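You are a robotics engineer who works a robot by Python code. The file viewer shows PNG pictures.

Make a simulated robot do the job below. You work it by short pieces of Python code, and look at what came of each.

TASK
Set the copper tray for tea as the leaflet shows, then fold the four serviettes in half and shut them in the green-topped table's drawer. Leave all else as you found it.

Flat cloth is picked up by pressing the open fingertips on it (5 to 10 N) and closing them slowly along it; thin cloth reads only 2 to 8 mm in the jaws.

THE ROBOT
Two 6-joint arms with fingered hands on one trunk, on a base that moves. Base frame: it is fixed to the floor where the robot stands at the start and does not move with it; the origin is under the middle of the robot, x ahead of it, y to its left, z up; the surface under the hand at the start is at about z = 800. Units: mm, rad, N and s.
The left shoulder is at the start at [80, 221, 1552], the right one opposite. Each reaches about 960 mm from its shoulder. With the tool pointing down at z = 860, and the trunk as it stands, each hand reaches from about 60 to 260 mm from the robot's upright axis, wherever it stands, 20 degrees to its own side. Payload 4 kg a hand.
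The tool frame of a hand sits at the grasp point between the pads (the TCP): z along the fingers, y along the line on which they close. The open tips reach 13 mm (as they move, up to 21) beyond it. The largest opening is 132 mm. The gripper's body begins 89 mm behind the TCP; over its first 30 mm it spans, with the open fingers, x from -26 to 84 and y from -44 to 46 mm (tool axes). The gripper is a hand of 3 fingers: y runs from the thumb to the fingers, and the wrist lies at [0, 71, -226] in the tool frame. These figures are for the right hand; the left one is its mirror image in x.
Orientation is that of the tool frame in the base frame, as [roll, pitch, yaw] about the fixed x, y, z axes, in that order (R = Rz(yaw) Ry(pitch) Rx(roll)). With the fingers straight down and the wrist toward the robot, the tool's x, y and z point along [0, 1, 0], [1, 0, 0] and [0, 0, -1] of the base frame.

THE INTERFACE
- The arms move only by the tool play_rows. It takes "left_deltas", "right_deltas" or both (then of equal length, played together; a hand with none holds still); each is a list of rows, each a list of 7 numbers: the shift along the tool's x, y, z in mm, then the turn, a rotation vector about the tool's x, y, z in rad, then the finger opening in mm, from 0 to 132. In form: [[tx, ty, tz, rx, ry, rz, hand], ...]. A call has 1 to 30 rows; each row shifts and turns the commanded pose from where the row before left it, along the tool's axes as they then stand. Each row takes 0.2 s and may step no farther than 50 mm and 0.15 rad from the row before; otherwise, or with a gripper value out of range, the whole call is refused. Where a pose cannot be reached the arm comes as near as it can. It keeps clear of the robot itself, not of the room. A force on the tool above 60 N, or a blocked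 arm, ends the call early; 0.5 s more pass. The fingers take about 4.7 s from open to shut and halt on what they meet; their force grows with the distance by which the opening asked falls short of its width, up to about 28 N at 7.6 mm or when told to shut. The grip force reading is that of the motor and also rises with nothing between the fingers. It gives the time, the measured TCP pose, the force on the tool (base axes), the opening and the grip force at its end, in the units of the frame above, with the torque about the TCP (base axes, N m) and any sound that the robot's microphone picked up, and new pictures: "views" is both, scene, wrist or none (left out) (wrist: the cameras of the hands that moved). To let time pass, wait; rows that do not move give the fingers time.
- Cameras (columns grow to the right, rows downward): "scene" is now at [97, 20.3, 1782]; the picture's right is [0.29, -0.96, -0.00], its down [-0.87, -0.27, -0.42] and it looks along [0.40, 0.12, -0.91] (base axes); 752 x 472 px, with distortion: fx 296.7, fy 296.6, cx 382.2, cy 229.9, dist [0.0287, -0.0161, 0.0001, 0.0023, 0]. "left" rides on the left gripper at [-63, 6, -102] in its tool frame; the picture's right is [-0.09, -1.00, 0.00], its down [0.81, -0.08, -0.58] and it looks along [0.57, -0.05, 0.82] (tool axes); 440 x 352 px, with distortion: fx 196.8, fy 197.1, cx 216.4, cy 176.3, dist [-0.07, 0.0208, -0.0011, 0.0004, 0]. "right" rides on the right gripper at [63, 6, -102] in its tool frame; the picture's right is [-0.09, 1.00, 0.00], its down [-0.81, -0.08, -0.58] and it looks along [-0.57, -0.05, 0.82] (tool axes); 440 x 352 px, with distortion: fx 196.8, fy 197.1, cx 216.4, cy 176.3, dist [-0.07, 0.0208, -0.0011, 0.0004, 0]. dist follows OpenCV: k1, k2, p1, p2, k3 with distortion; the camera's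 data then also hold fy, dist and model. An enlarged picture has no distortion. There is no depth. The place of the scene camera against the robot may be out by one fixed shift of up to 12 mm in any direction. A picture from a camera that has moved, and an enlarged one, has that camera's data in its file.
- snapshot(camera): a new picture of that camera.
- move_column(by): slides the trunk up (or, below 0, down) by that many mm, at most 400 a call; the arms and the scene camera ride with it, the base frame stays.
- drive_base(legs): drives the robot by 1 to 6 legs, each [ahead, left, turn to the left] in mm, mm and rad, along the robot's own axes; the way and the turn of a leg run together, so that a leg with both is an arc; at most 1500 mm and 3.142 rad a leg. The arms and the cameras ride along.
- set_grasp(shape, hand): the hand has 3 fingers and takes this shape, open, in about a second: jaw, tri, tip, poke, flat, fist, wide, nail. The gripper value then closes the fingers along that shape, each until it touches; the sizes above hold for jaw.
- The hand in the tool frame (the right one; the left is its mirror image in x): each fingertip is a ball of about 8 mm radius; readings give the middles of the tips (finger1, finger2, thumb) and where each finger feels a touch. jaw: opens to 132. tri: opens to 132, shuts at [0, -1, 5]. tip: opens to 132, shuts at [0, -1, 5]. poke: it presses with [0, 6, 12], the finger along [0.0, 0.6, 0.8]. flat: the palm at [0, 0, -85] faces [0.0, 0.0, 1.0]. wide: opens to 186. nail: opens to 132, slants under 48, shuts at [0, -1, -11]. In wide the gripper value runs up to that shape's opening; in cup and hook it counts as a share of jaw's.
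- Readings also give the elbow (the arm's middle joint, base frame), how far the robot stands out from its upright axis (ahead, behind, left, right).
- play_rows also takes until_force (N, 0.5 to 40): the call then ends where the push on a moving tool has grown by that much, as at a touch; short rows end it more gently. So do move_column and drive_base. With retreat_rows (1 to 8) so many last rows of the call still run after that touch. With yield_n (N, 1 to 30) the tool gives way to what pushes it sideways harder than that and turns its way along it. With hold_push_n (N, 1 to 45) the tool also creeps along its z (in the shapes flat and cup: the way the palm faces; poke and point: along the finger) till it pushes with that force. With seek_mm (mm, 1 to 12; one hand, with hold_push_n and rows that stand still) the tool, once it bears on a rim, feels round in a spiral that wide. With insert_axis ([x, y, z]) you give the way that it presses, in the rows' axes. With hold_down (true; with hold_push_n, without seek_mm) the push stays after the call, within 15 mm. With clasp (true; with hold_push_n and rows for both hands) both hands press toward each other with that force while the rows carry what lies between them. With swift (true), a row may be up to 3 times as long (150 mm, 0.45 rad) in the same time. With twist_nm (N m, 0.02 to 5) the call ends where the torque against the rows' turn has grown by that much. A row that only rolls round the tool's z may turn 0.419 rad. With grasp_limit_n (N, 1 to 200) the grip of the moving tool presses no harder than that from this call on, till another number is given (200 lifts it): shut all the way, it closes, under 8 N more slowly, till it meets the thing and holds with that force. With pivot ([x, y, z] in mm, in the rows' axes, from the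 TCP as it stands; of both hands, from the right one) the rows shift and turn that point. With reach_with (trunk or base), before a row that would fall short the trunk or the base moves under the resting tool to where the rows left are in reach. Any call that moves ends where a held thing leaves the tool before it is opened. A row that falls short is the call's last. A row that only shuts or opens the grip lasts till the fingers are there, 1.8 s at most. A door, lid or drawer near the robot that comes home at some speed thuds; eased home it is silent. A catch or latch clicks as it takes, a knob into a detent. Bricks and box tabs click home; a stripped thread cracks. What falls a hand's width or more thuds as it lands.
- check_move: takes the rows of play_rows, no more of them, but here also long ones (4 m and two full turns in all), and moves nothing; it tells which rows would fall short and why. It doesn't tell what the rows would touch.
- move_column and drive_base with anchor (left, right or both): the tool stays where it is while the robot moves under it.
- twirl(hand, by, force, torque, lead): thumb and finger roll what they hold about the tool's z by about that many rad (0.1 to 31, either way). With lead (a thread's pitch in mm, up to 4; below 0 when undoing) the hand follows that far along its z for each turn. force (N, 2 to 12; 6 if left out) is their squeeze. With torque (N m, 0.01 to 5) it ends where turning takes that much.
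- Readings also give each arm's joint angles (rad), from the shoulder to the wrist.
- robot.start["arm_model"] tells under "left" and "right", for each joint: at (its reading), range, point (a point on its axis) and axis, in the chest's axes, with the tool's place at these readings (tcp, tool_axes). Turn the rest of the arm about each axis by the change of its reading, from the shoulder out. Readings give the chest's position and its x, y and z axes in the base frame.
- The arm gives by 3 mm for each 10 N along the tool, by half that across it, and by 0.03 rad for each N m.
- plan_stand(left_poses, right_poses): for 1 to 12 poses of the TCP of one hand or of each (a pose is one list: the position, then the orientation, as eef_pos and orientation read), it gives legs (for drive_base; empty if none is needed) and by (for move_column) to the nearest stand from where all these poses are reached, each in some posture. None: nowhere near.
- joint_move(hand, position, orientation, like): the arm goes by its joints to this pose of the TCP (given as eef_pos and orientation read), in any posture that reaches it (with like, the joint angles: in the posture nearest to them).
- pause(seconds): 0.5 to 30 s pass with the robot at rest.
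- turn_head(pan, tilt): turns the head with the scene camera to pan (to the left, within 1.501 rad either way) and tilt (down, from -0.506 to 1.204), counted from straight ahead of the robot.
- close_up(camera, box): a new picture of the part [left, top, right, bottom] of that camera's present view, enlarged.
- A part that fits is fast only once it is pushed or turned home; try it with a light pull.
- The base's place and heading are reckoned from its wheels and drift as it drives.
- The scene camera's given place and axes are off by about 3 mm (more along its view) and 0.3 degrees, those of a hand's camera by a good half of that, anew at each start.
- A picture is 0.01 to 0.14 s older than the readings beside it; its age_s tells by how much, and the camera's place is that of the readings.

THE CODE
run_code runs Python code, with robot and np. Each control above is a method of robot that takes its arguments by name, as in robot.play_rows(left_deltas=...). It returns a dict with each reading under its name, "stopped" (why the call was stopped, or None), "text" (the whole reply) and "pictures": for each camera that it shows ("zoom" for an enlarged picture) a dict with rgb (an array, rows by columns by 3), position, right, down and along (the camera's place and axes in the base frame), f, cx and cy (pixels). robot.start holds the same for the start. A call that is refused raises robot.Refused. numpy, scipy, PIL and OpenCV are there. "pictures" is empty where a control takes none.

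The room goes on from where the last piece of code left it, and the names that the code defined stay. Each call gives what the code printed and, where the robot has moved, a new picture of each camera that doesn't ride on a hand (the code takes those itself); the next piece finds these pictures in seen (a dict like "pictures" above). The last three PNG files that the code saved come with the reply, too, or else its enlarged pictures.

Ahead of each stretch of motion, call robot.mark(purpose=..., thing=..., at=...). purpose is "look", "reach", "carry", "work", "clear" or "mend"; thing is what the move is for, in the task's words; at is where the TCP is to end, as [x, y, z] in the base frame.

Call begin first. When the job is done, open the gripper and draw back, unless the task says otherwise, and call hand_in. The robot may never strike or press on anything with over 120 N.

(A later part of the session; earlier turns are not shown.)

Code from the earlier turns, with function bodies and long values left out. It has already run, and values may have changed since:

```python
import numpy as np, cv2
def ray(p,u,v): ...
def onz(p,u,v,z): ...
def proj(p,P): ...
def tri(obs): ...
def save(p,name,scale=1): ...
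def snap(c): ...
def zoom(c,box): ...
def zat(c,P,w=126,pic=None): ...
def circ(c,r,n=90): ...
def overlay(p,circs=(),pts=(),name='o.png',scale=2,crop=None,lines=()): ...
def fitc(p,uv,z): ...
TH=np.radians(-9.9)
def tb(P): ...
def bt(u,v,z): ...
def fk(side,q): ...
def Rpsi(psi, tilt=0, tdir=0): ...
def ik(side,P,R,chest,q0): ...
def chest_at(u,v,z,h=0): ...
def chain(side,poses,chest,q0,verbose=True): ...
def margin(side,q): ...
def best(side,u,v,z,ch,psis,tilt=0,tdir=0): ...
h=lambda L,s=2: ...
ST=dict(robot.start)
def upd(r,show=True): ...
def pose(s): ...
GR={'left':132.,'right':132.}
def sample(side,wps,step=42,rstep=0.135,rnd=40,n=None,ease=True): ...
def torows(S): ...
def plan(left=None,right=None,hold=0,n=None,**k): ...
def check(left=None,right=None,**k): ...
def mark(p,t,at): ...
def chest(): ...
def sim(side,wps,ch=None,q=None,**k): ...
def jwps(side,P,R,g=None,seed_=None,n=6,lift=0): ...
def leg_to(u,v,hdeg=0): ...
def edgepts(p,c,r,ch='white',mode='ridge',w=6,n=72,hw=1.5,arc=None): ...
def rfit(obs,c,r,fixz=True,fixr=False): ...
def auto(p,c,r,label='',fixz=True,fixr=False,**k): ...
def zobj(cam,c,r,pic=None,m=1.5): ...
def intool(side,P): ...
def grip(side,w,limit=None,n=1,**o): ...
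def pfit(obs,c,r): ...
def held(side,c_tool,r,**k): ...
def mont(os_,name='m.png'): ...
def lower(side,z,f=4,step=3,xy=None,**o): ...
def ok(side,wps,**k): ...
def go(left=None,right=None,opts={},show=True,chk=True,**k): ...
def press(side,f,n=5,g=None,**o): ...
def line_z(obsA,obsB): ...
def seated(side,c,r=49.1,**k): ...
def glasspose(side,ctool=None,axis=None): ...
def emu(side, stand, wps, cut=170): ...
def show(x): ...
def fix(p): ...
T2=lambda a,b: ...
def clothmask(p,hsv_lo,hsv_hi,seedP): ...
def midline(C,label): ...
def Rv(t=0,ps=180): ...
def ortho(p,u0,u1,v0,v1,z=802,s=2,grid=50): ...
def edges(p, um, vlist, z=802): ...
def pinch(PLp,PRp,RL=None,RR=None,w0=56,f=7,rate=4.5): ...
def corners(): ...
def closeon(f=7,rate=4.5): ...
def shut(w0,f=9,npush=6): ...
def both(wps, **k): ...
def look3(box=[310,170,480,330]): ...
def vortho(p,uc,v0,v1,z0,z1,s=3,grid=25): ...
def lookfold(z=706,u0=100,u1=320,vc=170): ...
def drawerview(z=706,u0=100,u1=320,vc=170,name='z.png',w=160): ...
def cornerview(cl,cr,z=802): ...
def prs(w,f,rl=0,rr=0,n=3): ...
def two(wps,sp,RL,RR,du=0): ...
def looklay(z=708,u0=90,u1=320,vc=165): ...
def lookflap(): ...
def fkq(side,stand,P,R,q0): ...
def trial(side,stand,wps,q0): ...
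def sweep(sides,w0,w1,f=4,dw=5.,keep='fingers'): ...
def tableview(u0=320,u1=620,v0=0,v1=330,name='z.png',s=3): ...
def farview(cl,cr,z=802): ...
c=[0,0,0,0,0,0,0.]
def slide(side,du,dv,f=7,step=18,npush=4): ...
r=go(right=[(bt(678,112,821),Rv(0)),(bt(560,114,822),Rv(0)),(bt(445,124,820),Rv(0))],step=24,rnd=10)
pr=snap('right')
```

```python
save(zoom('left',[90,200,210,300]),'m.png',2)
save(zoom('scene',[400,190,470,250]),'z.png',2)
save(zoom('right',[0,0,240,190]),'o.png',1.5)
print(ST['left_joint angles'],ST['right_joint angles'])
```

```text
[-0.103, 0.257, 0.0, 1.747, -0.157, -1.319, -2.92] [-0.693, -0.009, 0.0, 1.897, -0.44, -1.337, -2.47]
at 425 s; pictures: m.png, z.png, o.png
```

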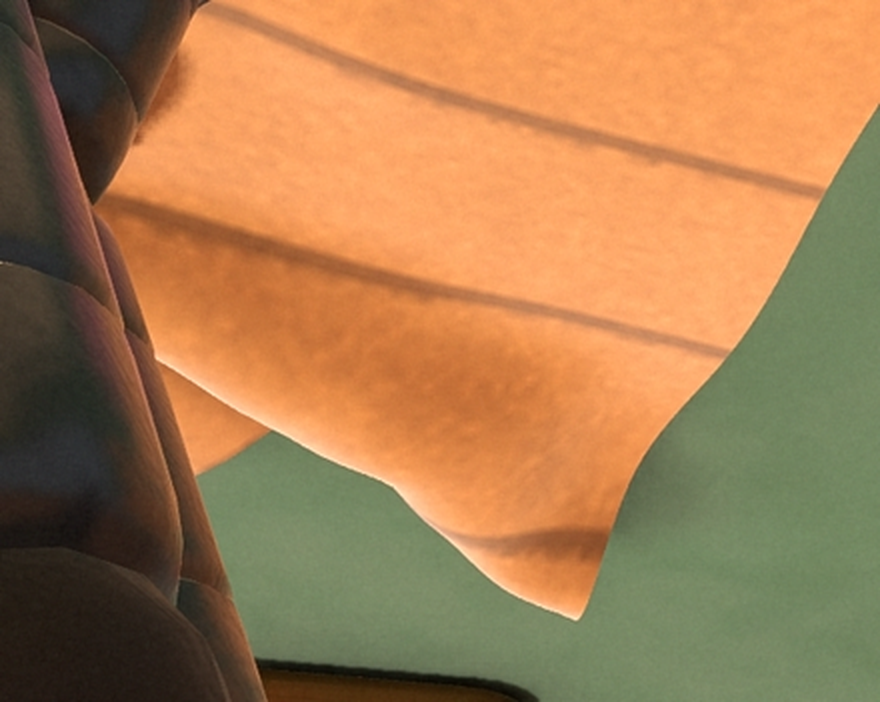

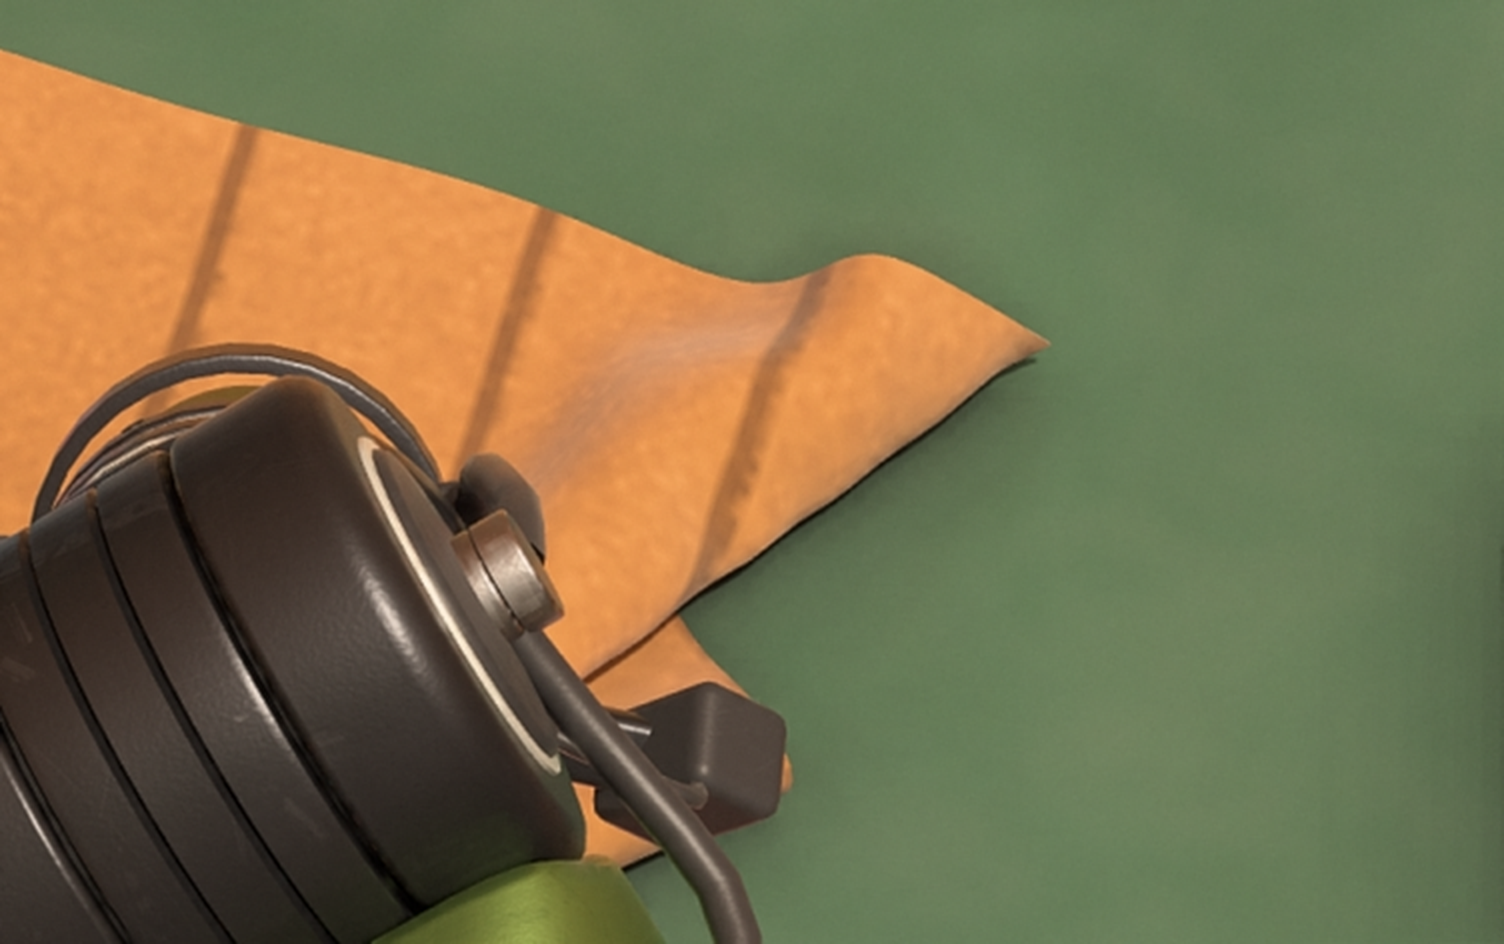

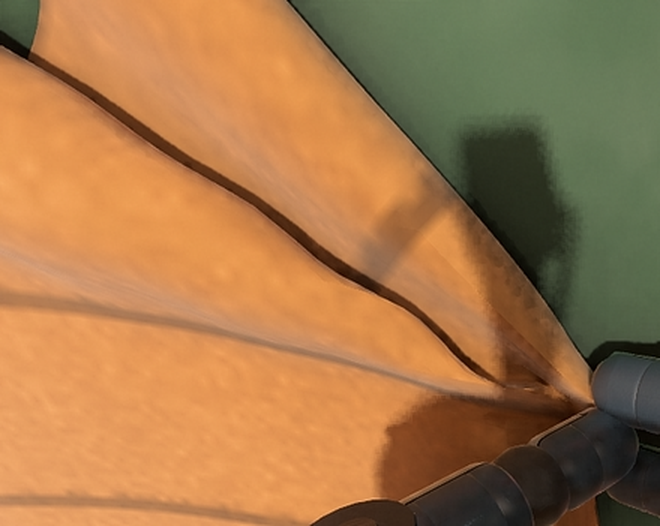

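```python
L=[(bt(600,230,872),Rpsi(181),88),(bt(589,183,852),Rpsi(174),74)]
Rr=[(bt(447,122,862),Rpsi(180),36),(bt(560,30,872),Rpsi(180),48),(bt(595,4,856),Rpsi(180),54)]
check(L,Rr)
trial('left',(5.6,107.4,1350,0),[(589,183,852,174,0),(589,183,815,174,0),(600,183,1030,174,0)],ST['left_joint angles'])
print(robot.start['arm_model']['left'] if False else '')
```

```text
7 rows: every row is in reach
left fingertips at the last pose, as now bent (base frame): [[559.0, 106.0, 846.0], [553.0, 83.0, 846.0], [668.0, 62.0, 847.0]]
right fingertips at the last pose, as now bent (base frame): [[576.0, -109.0, 852.0], [580.0, -85.0, 852.0], [585.0, -98.0, 857.0]]
   left (589, 183, 852, 174, 0) e0 m0.06 [-0.3   0.23  1.69 -0.13 -1.24 -2.94] elbow [200. 291. 994.]
   left (589, 183, 815, 174, 0) e0 m0.07 [-0.3   0.21  1.61 -0.14 -1.14 -2.93] elbow [194. 293. 992.]
   left (600, 183, 1030, 174, 0) e1 m0.00 [-0.3   0.47  1.91 -0.12 -1.69 -3.  ] elbow [ 278.  268. 1034.]
at 425 s; pictures: scene
```

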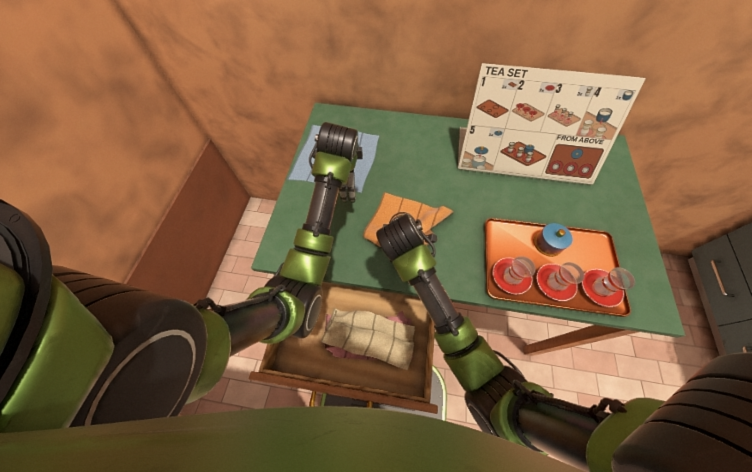

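```python
mark('clear','orange serviette',bt(447,122,862))
grip('right',24)
mark('reach','orange serviette',bt(595,4,856))
L=[(bt(600,230,872),Rpsi(182),88),(bt(589,181,852),Rpsi(176),74)]
go(L,Rr,step=36,hold=1)
farview((646,200),(606,-24))
tableview(380,720,-80,300,'z.png',s=2.5)
```

```text
t 426.4 stopped: None
  left [614.5 290.6 880.1] psi -172.3 tilt 0.1 w 102.3 gf 0.1 F [-0.5, 0.6, 0.0]
  right [444.4 122.9 819.5] psi -179.9 tilt 0.2 w 25.5 gf 0.0 F [0.6, -0.4, 0.3]
[[11.9, 20.5, 5.4], [-11.6, 20.2, 5.0], [0.6, -21.4, 4.3]]
t 428.5 stopped: None
  left [588.5 180.4 852.3] psi 175.8 tilt 0.2 w 73.8 gf 0.1 F [0.1, 0.5, 0.3]
  right [595.2   4.1 856. ] psi -179.9 tilt 0.0 w 53.4 gf 0.1 F [-0.3, -0.3, -0.2]
at 429 s; pictures: scene, o.png, m.png, z.png
```

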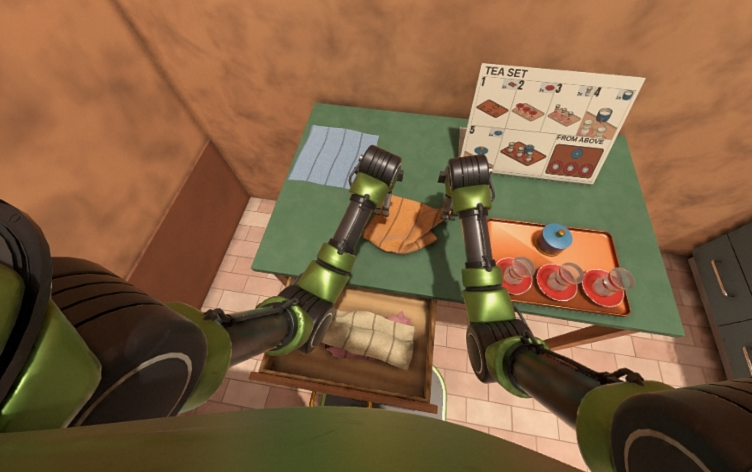

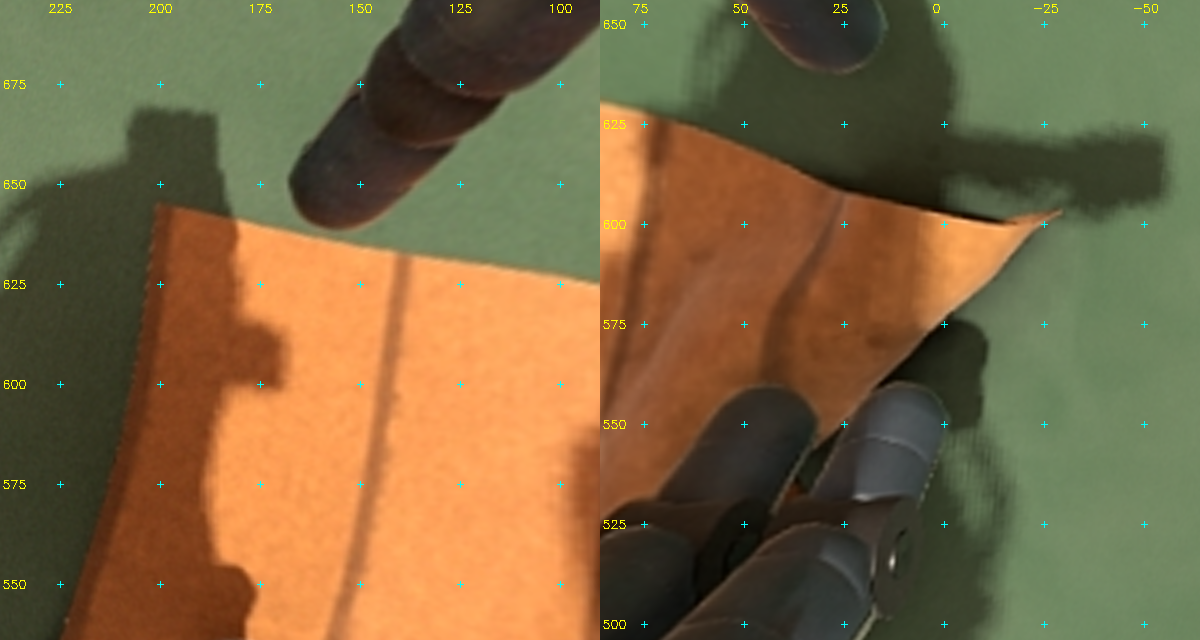

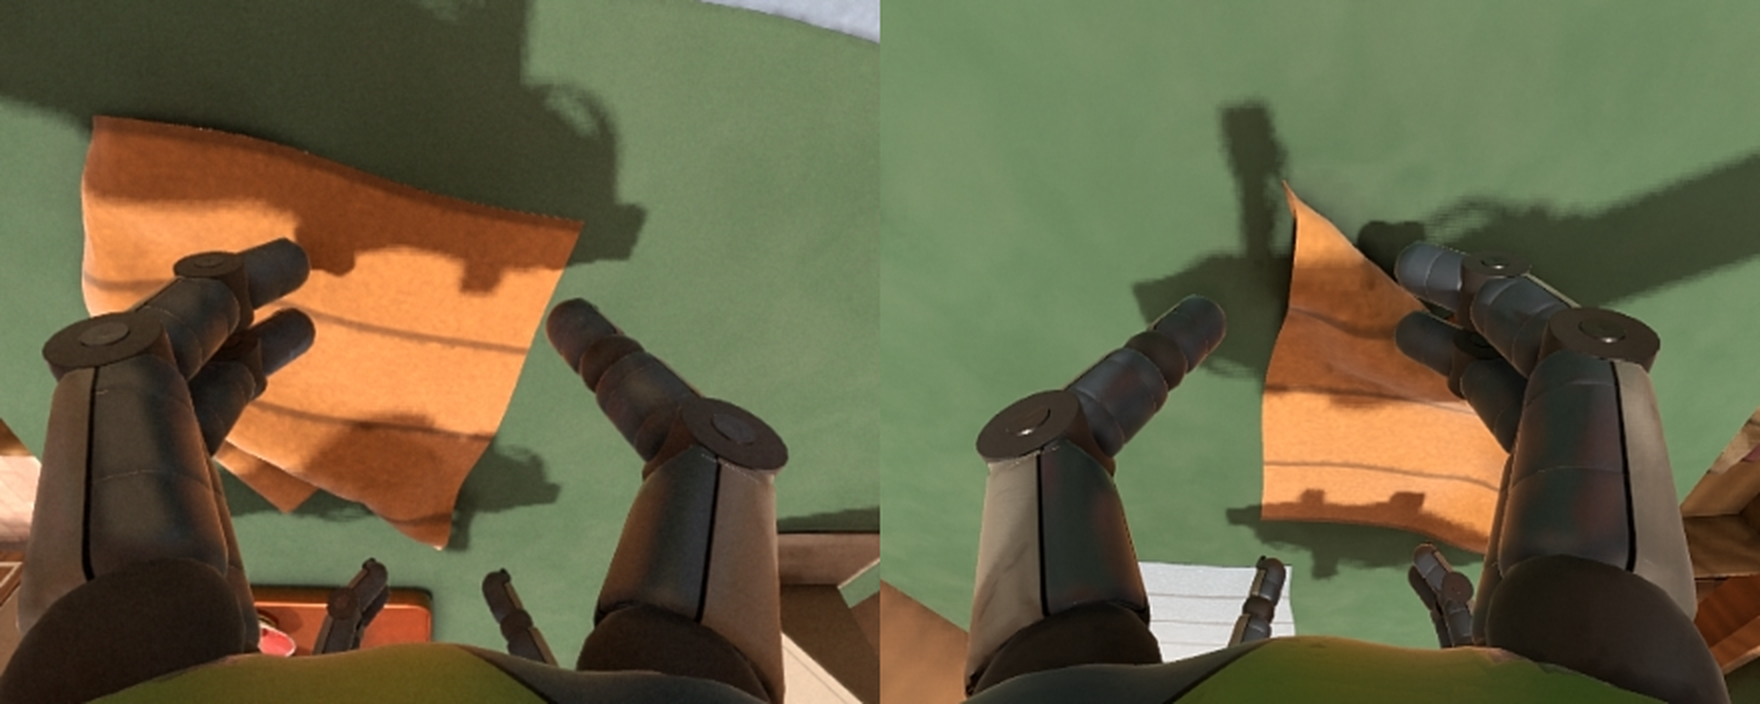

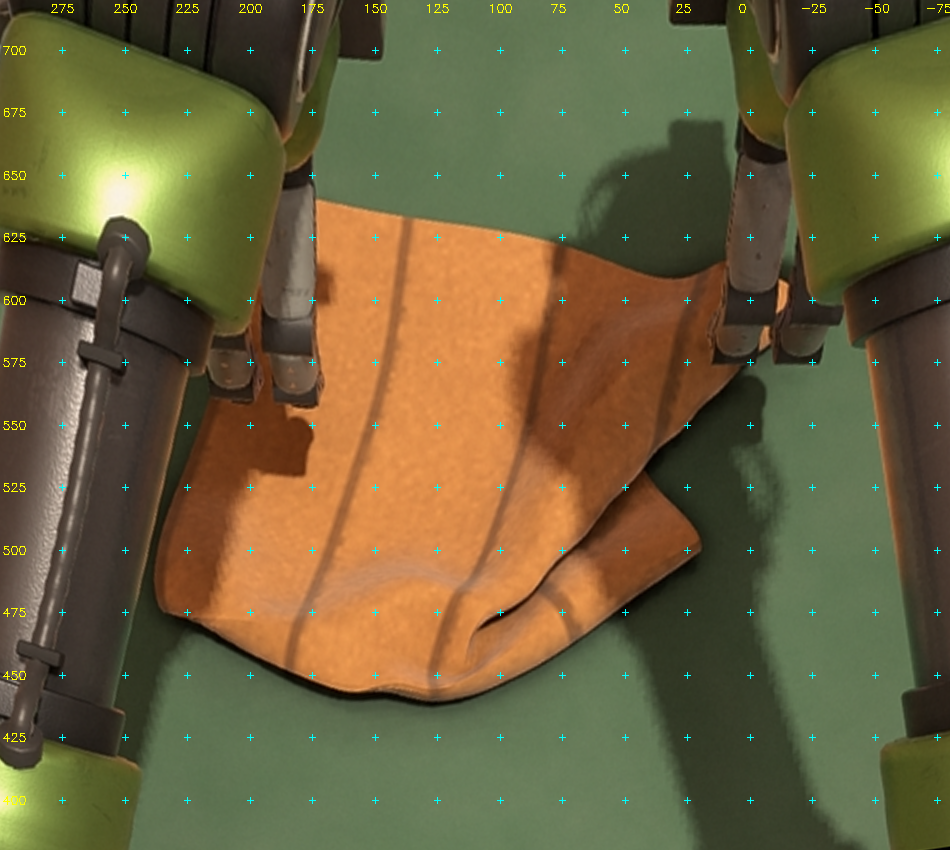

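```python
def prs2(wl,wr,f,rl=0,rr=0,n=3,**o):
    zl=[0,0,0,0,0,0,float(wl)];zr=[0,0,0,0,0,0,float(wr)]
    r=robot.play_rows(left_deltas=[[0,0,0,rl,0,0,float(wl)]]+[zl]*(n-1),right_deltas=[[0,0,0,rr,0,0,float(wr)]]+[zr]*(n-1),hold_push_n=f,**o);GR['left']=wl;GR['right']=wr;upd(r)
    for s in ('left','right'):
        P,R=pose(s);print(s,r[s+'_fingertips'],r.get(s+'_mean force'),[round(float(x),3) for x in R.T@np.array(r[s+'_wrist_torque'])])
    return r
for s in ('left','right'):
    P,R=pose(s);print('free',s,(R.T@np.array(ST[s+'_wrist_torque'])).round(3))
mark('reach','orange serviette',bt(591,0,815))
go([(bt(587,181,817),Rpsi(176),74)],[(bt(591,0,817),Rpsi(180),60)],step=20)
prs2(74,60,9,n=5)
farview((646,200),(606,-24))
```

```text
free left [-0.   0.1  0. ]
free right [ 0.1 -0.  -0. ]
t 429.5 stopped: None
  left [587.  181.7 817. ] psi 175.9 tilt 0.2 w 73.8 gf 0.0 F [-0.4, 0.4, -0.3]
  right [591.1  -0.3 816.4] psi -179.9 tilt 0.1 w 59.2 gf 0.0 F [0.1, -0.5, 0.5]
t 430.9 stopped: None
  left [587.2 181.4 814.1] psi 176.2 tilt 0.6 w 73.8 gf 0.0 F [-0.1, 0.7, 8.7]
  right [591.4  -0.1 814.1] psi -179.9 tilt 0.2 w 59.5 gf 0.1 F [-0.3, -1.3, 11.4]
  | right_touch: [[12.5, 37.7, 13.9], [-10.7, 37.8, 13.8], -]
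left [[-12.7, 45.3, 4.4], [12.0, 45.3, 4.9], [0.2, -46.3, 5.0]] [-0.2, 0.66, 7.41] [-0.298, -0.041, 0.061]
right [[11.4, 38.0, 4.3], [-12.2, 37.9, 5.0], [-0.2, -38.9, 4.0]] [0.09, -0.66, 7.02] [-0.471, -0.081, -0.04]
at 431 s; pictures: scene, o.png, m.png
```

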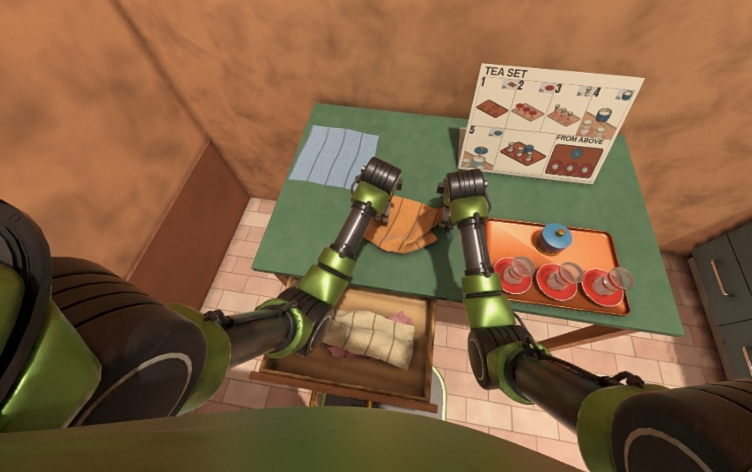

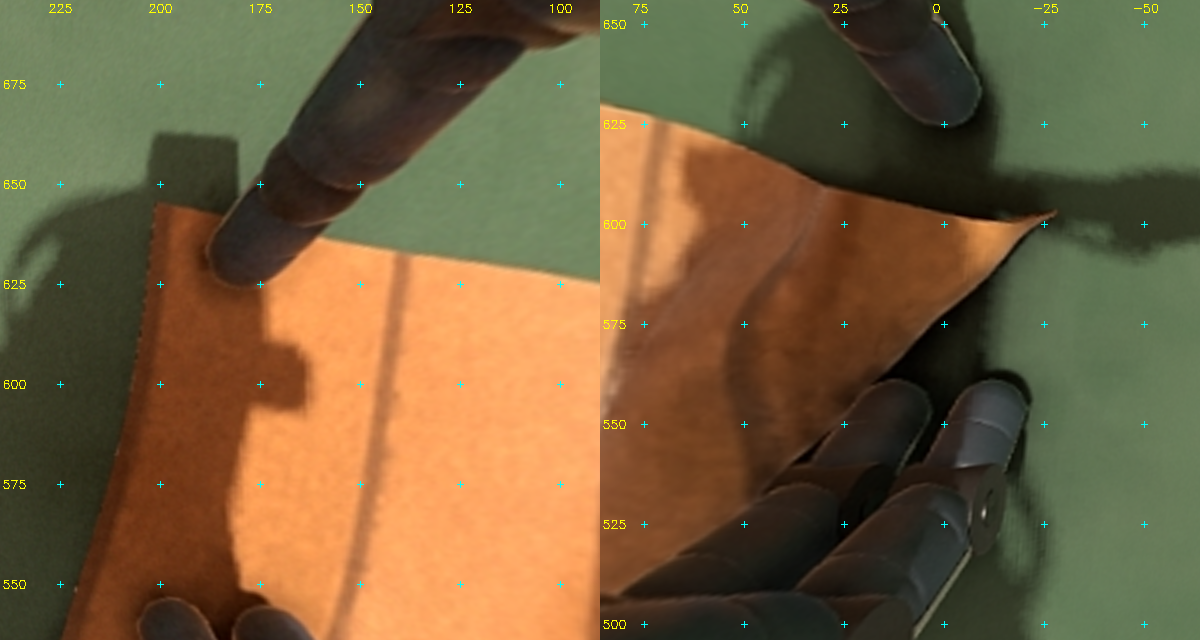

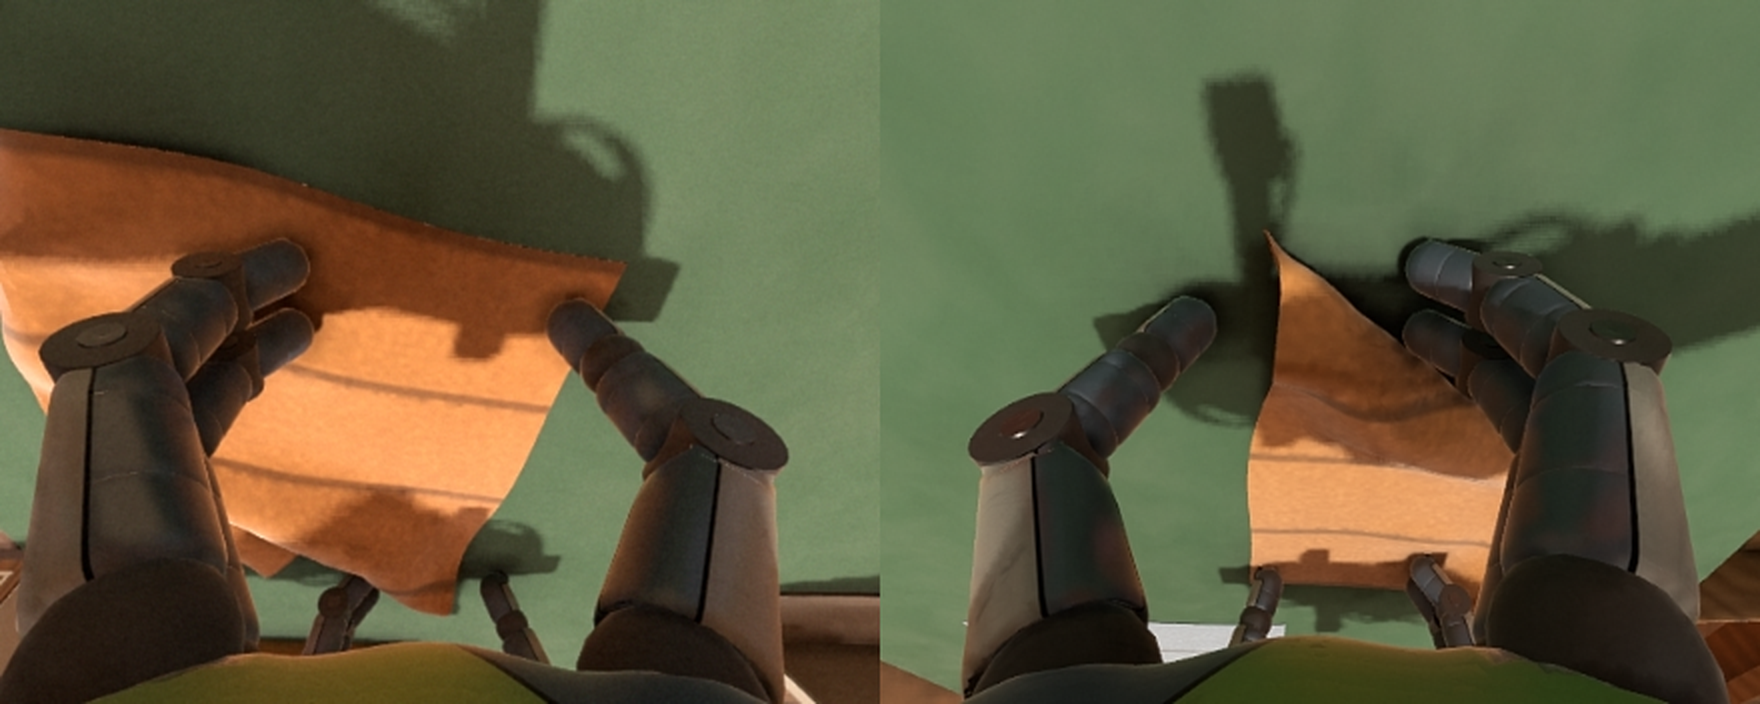

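```python
mark('work','orange serviette',bt(591,0,815))
r=prs2(74,60,9,rl=-0.012,rr=-0.016,n=3)
```

```text
t 431.8 stopped: None
  left [587.4 181.3 814. ] psi 176.1 tilt 0.8 w 73.4 gf 0.1 F [-1.0, 1.6, 7.6]
  right [592.1  -0.1 814.2] psi -179.8 tilt 0.6 w 59.5 gf 0.0 F [0.4, -0.5, 8.4]
  | left_touch: [-, -, [4.5, -50.1, 13.9]]
  | right_touch: [[11.4, 39.3, 15.4], [-12.4, 39.1, 14.8], [0.2, -42.2, 14.5]]
left [[-12.7, 45.3, 4.4], [12.0, 45.3, 4.9], [0.2, -46.3, 5.0]] [-0.79, 1.49, 8.49] [-0.094, 0.033, 0.071]
right [[11.4, 38.0, 4.3], [-12.2, 37.9, 5.0], [0.1, -37.4, 4.3]] [0.44, -0.71, 8.63] [0.108, -0.018, -0.03]
at 432 s; pictures: scene
```

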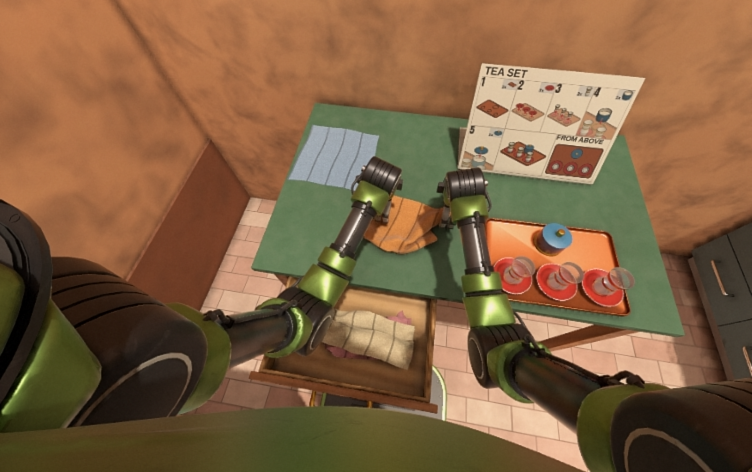

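```python
r=robot.play_rows(left_deltas=[c,c],right_deltas=[c,c],hold_push_n=9,grasp_limit_n=200);GR['left']=GR['right']=0.;upd(r)
print(r['left_fingertips'],r['right_fingertips'])
farview((646,200),(606,-24))
tableview(380,720,-80,300,'z.png',s=2.5)
```

```text
t 436.6 stopped: None
  left [587.3 182.  812.1] psi 176.2 tilt 0.6 w 14.3 gf 27.6 F [-1.6, 1.8, 9.7]
  right [592.    0.3 811.2] psi -179.8 tilt 0.2 w 11.6 gf 27.6 F [0.0, -0.8, 9.2]
[[-12.2, 10.8, 2.6], [12.3, 10.2, 2.1], [0.5, -2.6, -2.8]] [[11.6, -5.1, -2.5], [-12.0, -6.3, 0.7], [-0.5, -17.1, -0.1]]
at 437 s; pictures: scene, o.png, m.png, z.png
```

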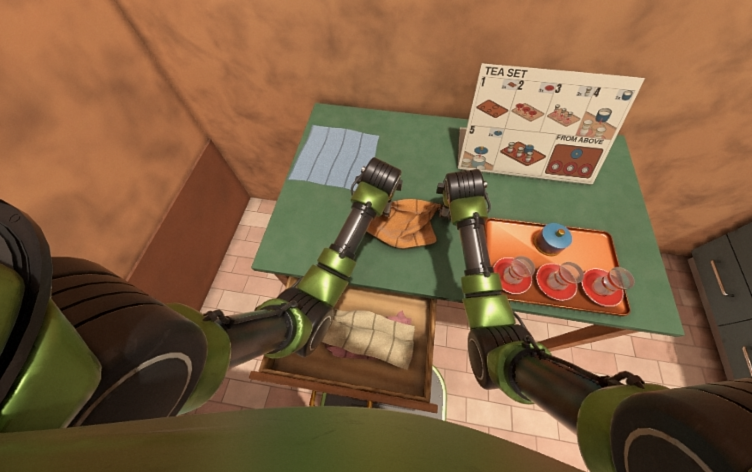

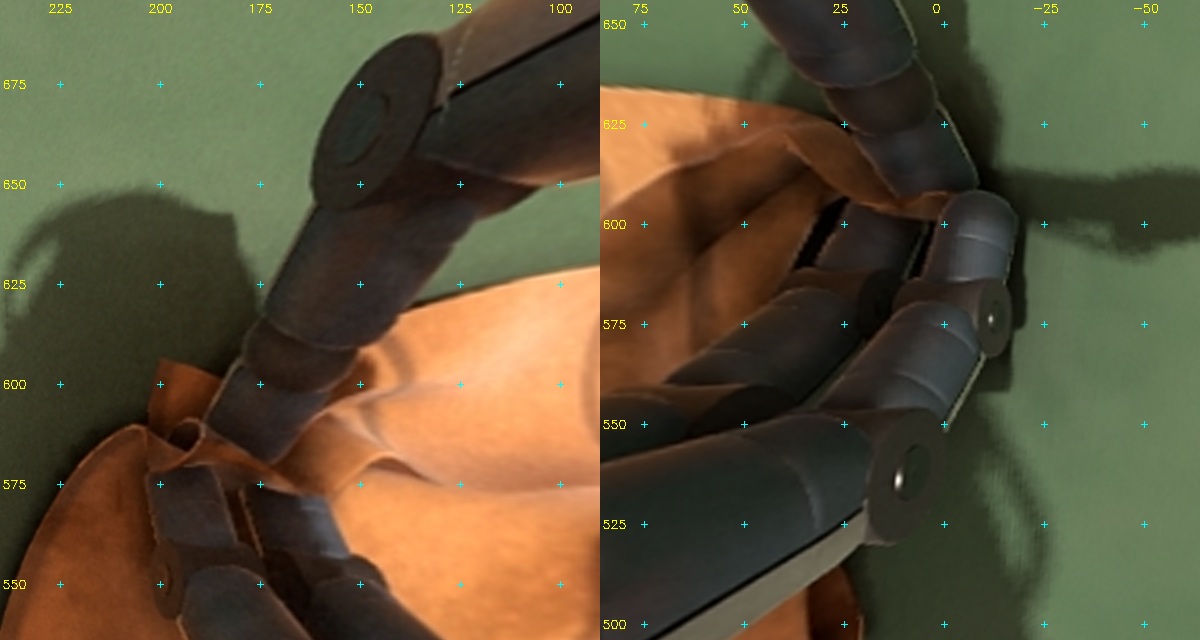

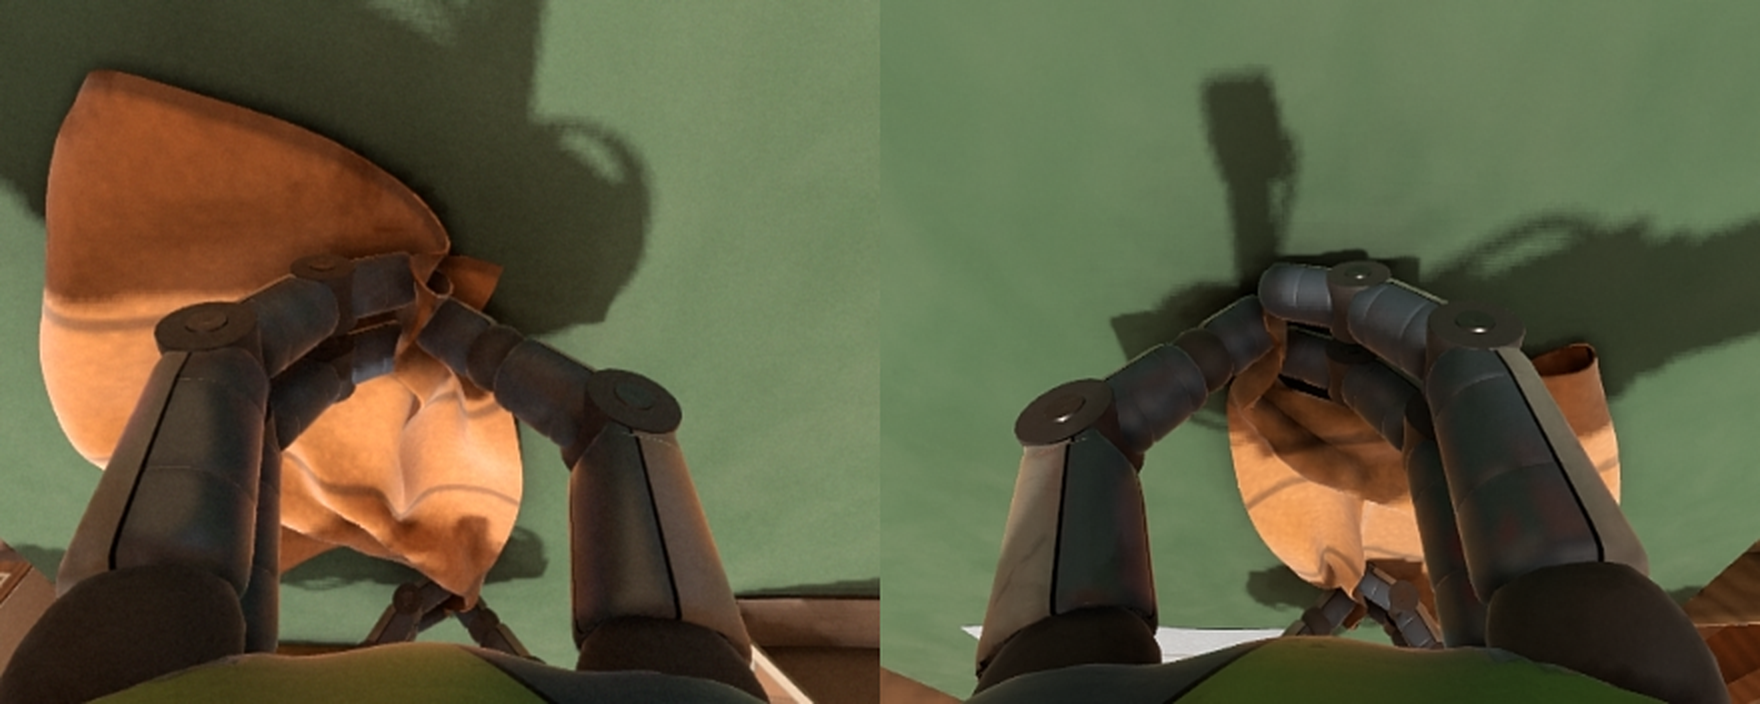

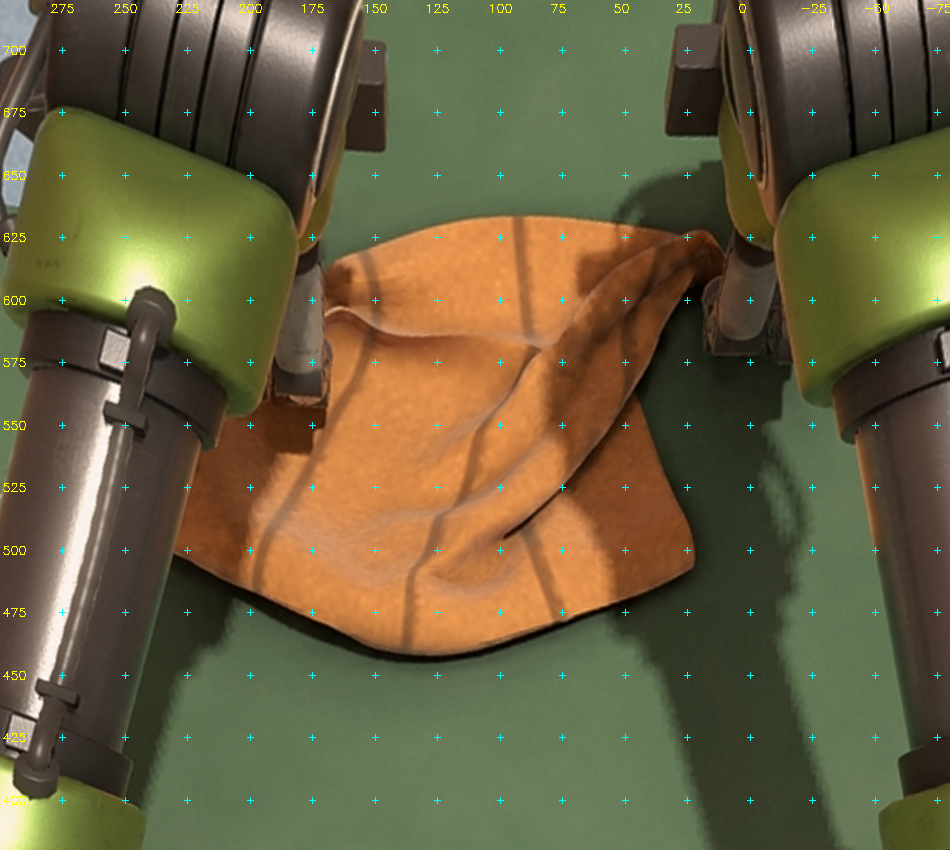

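```python
mark('carry','orange serviette',bt(560,0,1060))
L=[(bt(587,182,850),Rpsi(177),0),(bt(570,188,930),Rpsi(180),0),(bt(550,190,1010),Rpsi(180),0)]
Rr=[(bt(590,0,856),Rpsi(180),0),(bt(566,-2,960),Rpsi(180),0),(bt(542,-2,1065),Rpsi(180),0)]
go(L,Rr,step=24,hold=2)
look3([300,150,480,310])
```

```text
t 439.5 stopped: None
  left [ 550.7  189.7 1006.6] psi 179.7 tilt 0.3 w 12.2 gf 28.2 F [-0.5, -3.1, 0.6]
  right [ 543.6   -1.9 1061.1] psi 179.8 tilt 0.6 w 10.2 gf 28.1 F [0.2, 2.3, -1.4]
at 441 s; pictures: scene, m.png, z.png
```

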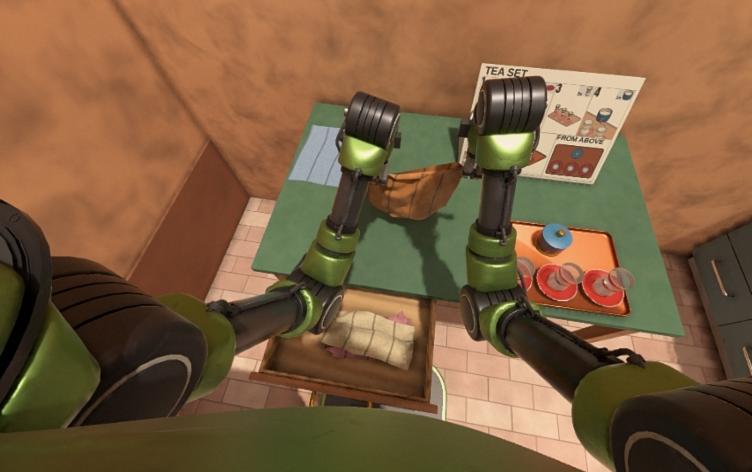

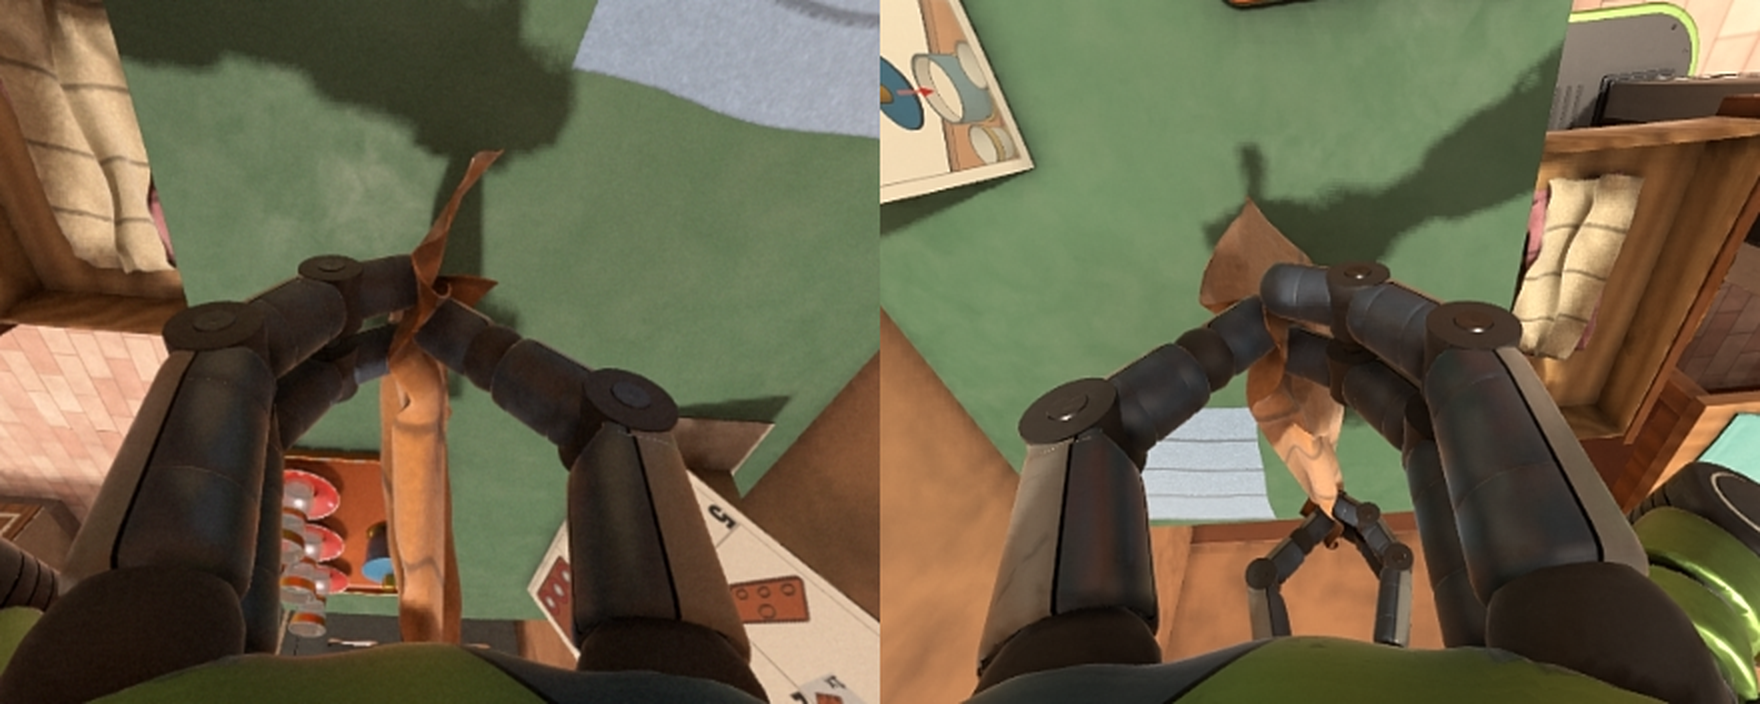

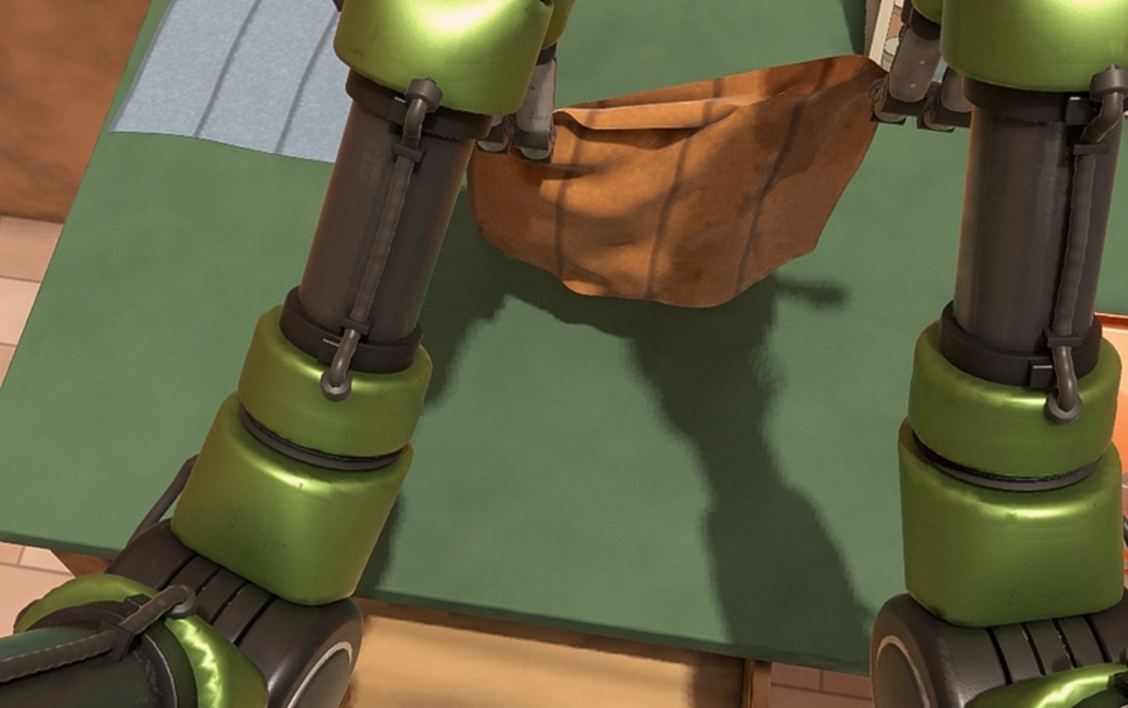

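```python
pl=snap('left');pr=snap('right');pz=fix(zoom('scene',[300,150,480,310]))
print(pz['rgb'].shape)
im=vortho(pz,548,-40,250,780,1080,s=3);save(im,'o.png',1)
# corners: left-bottom in left cam (251,75); scene (483,232)/1.5
Xl=tri([(pl,503/2,150/2),(pz,483/1.5,232/1.5)]);print(tb(Xl[0]),Xl[1])
Xr=tri([(pr,(1248-880)/2,198/2),(pz,817/1.5,250/1.5)]);print(tb(Xr[0]),Xr[1])
save(np.hstack([zoom('left',[170,60,290,200])['rgb'],zoom('right',[130,80,250,220])['rgb']]),'m.png',2)
```

```text
(472, 752, 3)
[590.1 224.4 824.8] [5.1, 5.1]
[591.5   4.8 848.3] [0.7, 0.7]
at 444 s; pictures: o.png, m.png
```

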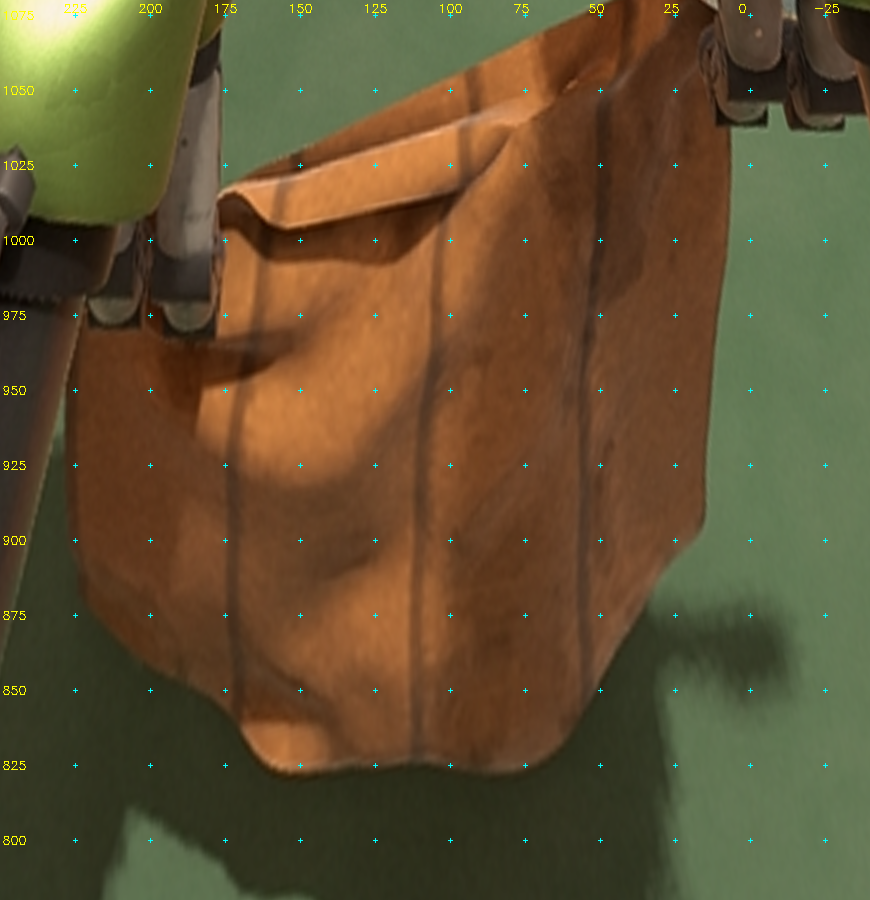

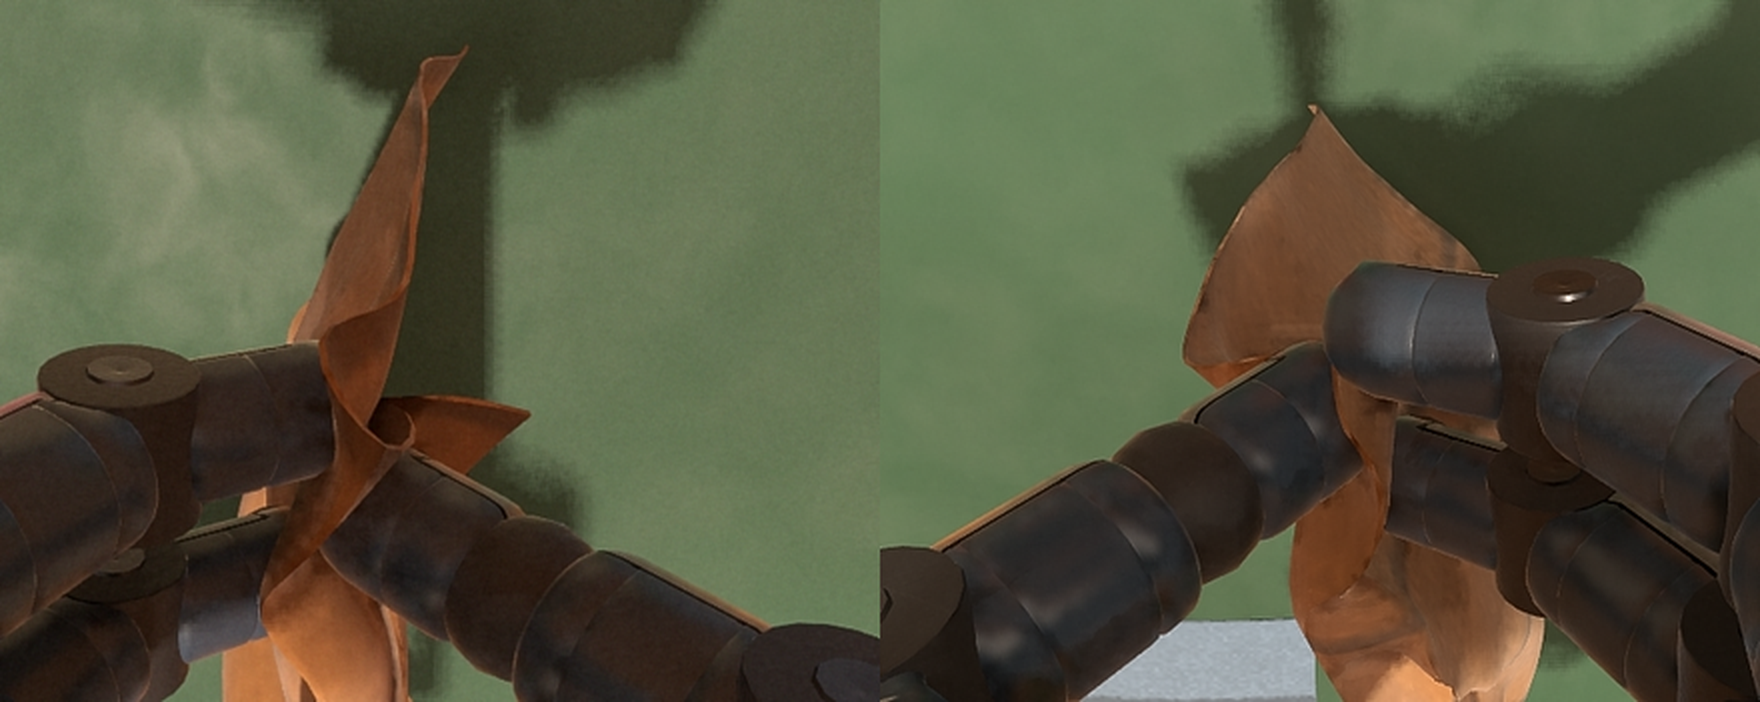

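```python
mark('carry','orange serviette',bt(322,0,1060))
lg=leg_to(-218.6,106.8,0);print(lg)
r=robot.drive_base(legs=[lg]);upd(r)
x,y,h=ST['robot x, y, heading'];print(tb([x,y,0]),np.degrees(h-TH))
look3([300,150,480,310])
```

```text
[-224.22335257587514, -0.9259050737463725, 0.003212404052561346]
t 446.1 stopped: None
  left [ 328.   192.  1006.2] psi 180.0 tilt 0.4 w 12.2 gf 28.2 F [-0.4, -2.4, 0.9]
  right [ 321.5    0.2 1060.8] psi -179.9 tilt 0.7 w 9.9 gf 27.9 F [0.7, 3.1, -1.2]
[-214.9  103.9    0. ] 0.33160482131525276
at 447 s; pictures: scene, m.png, z.png
```

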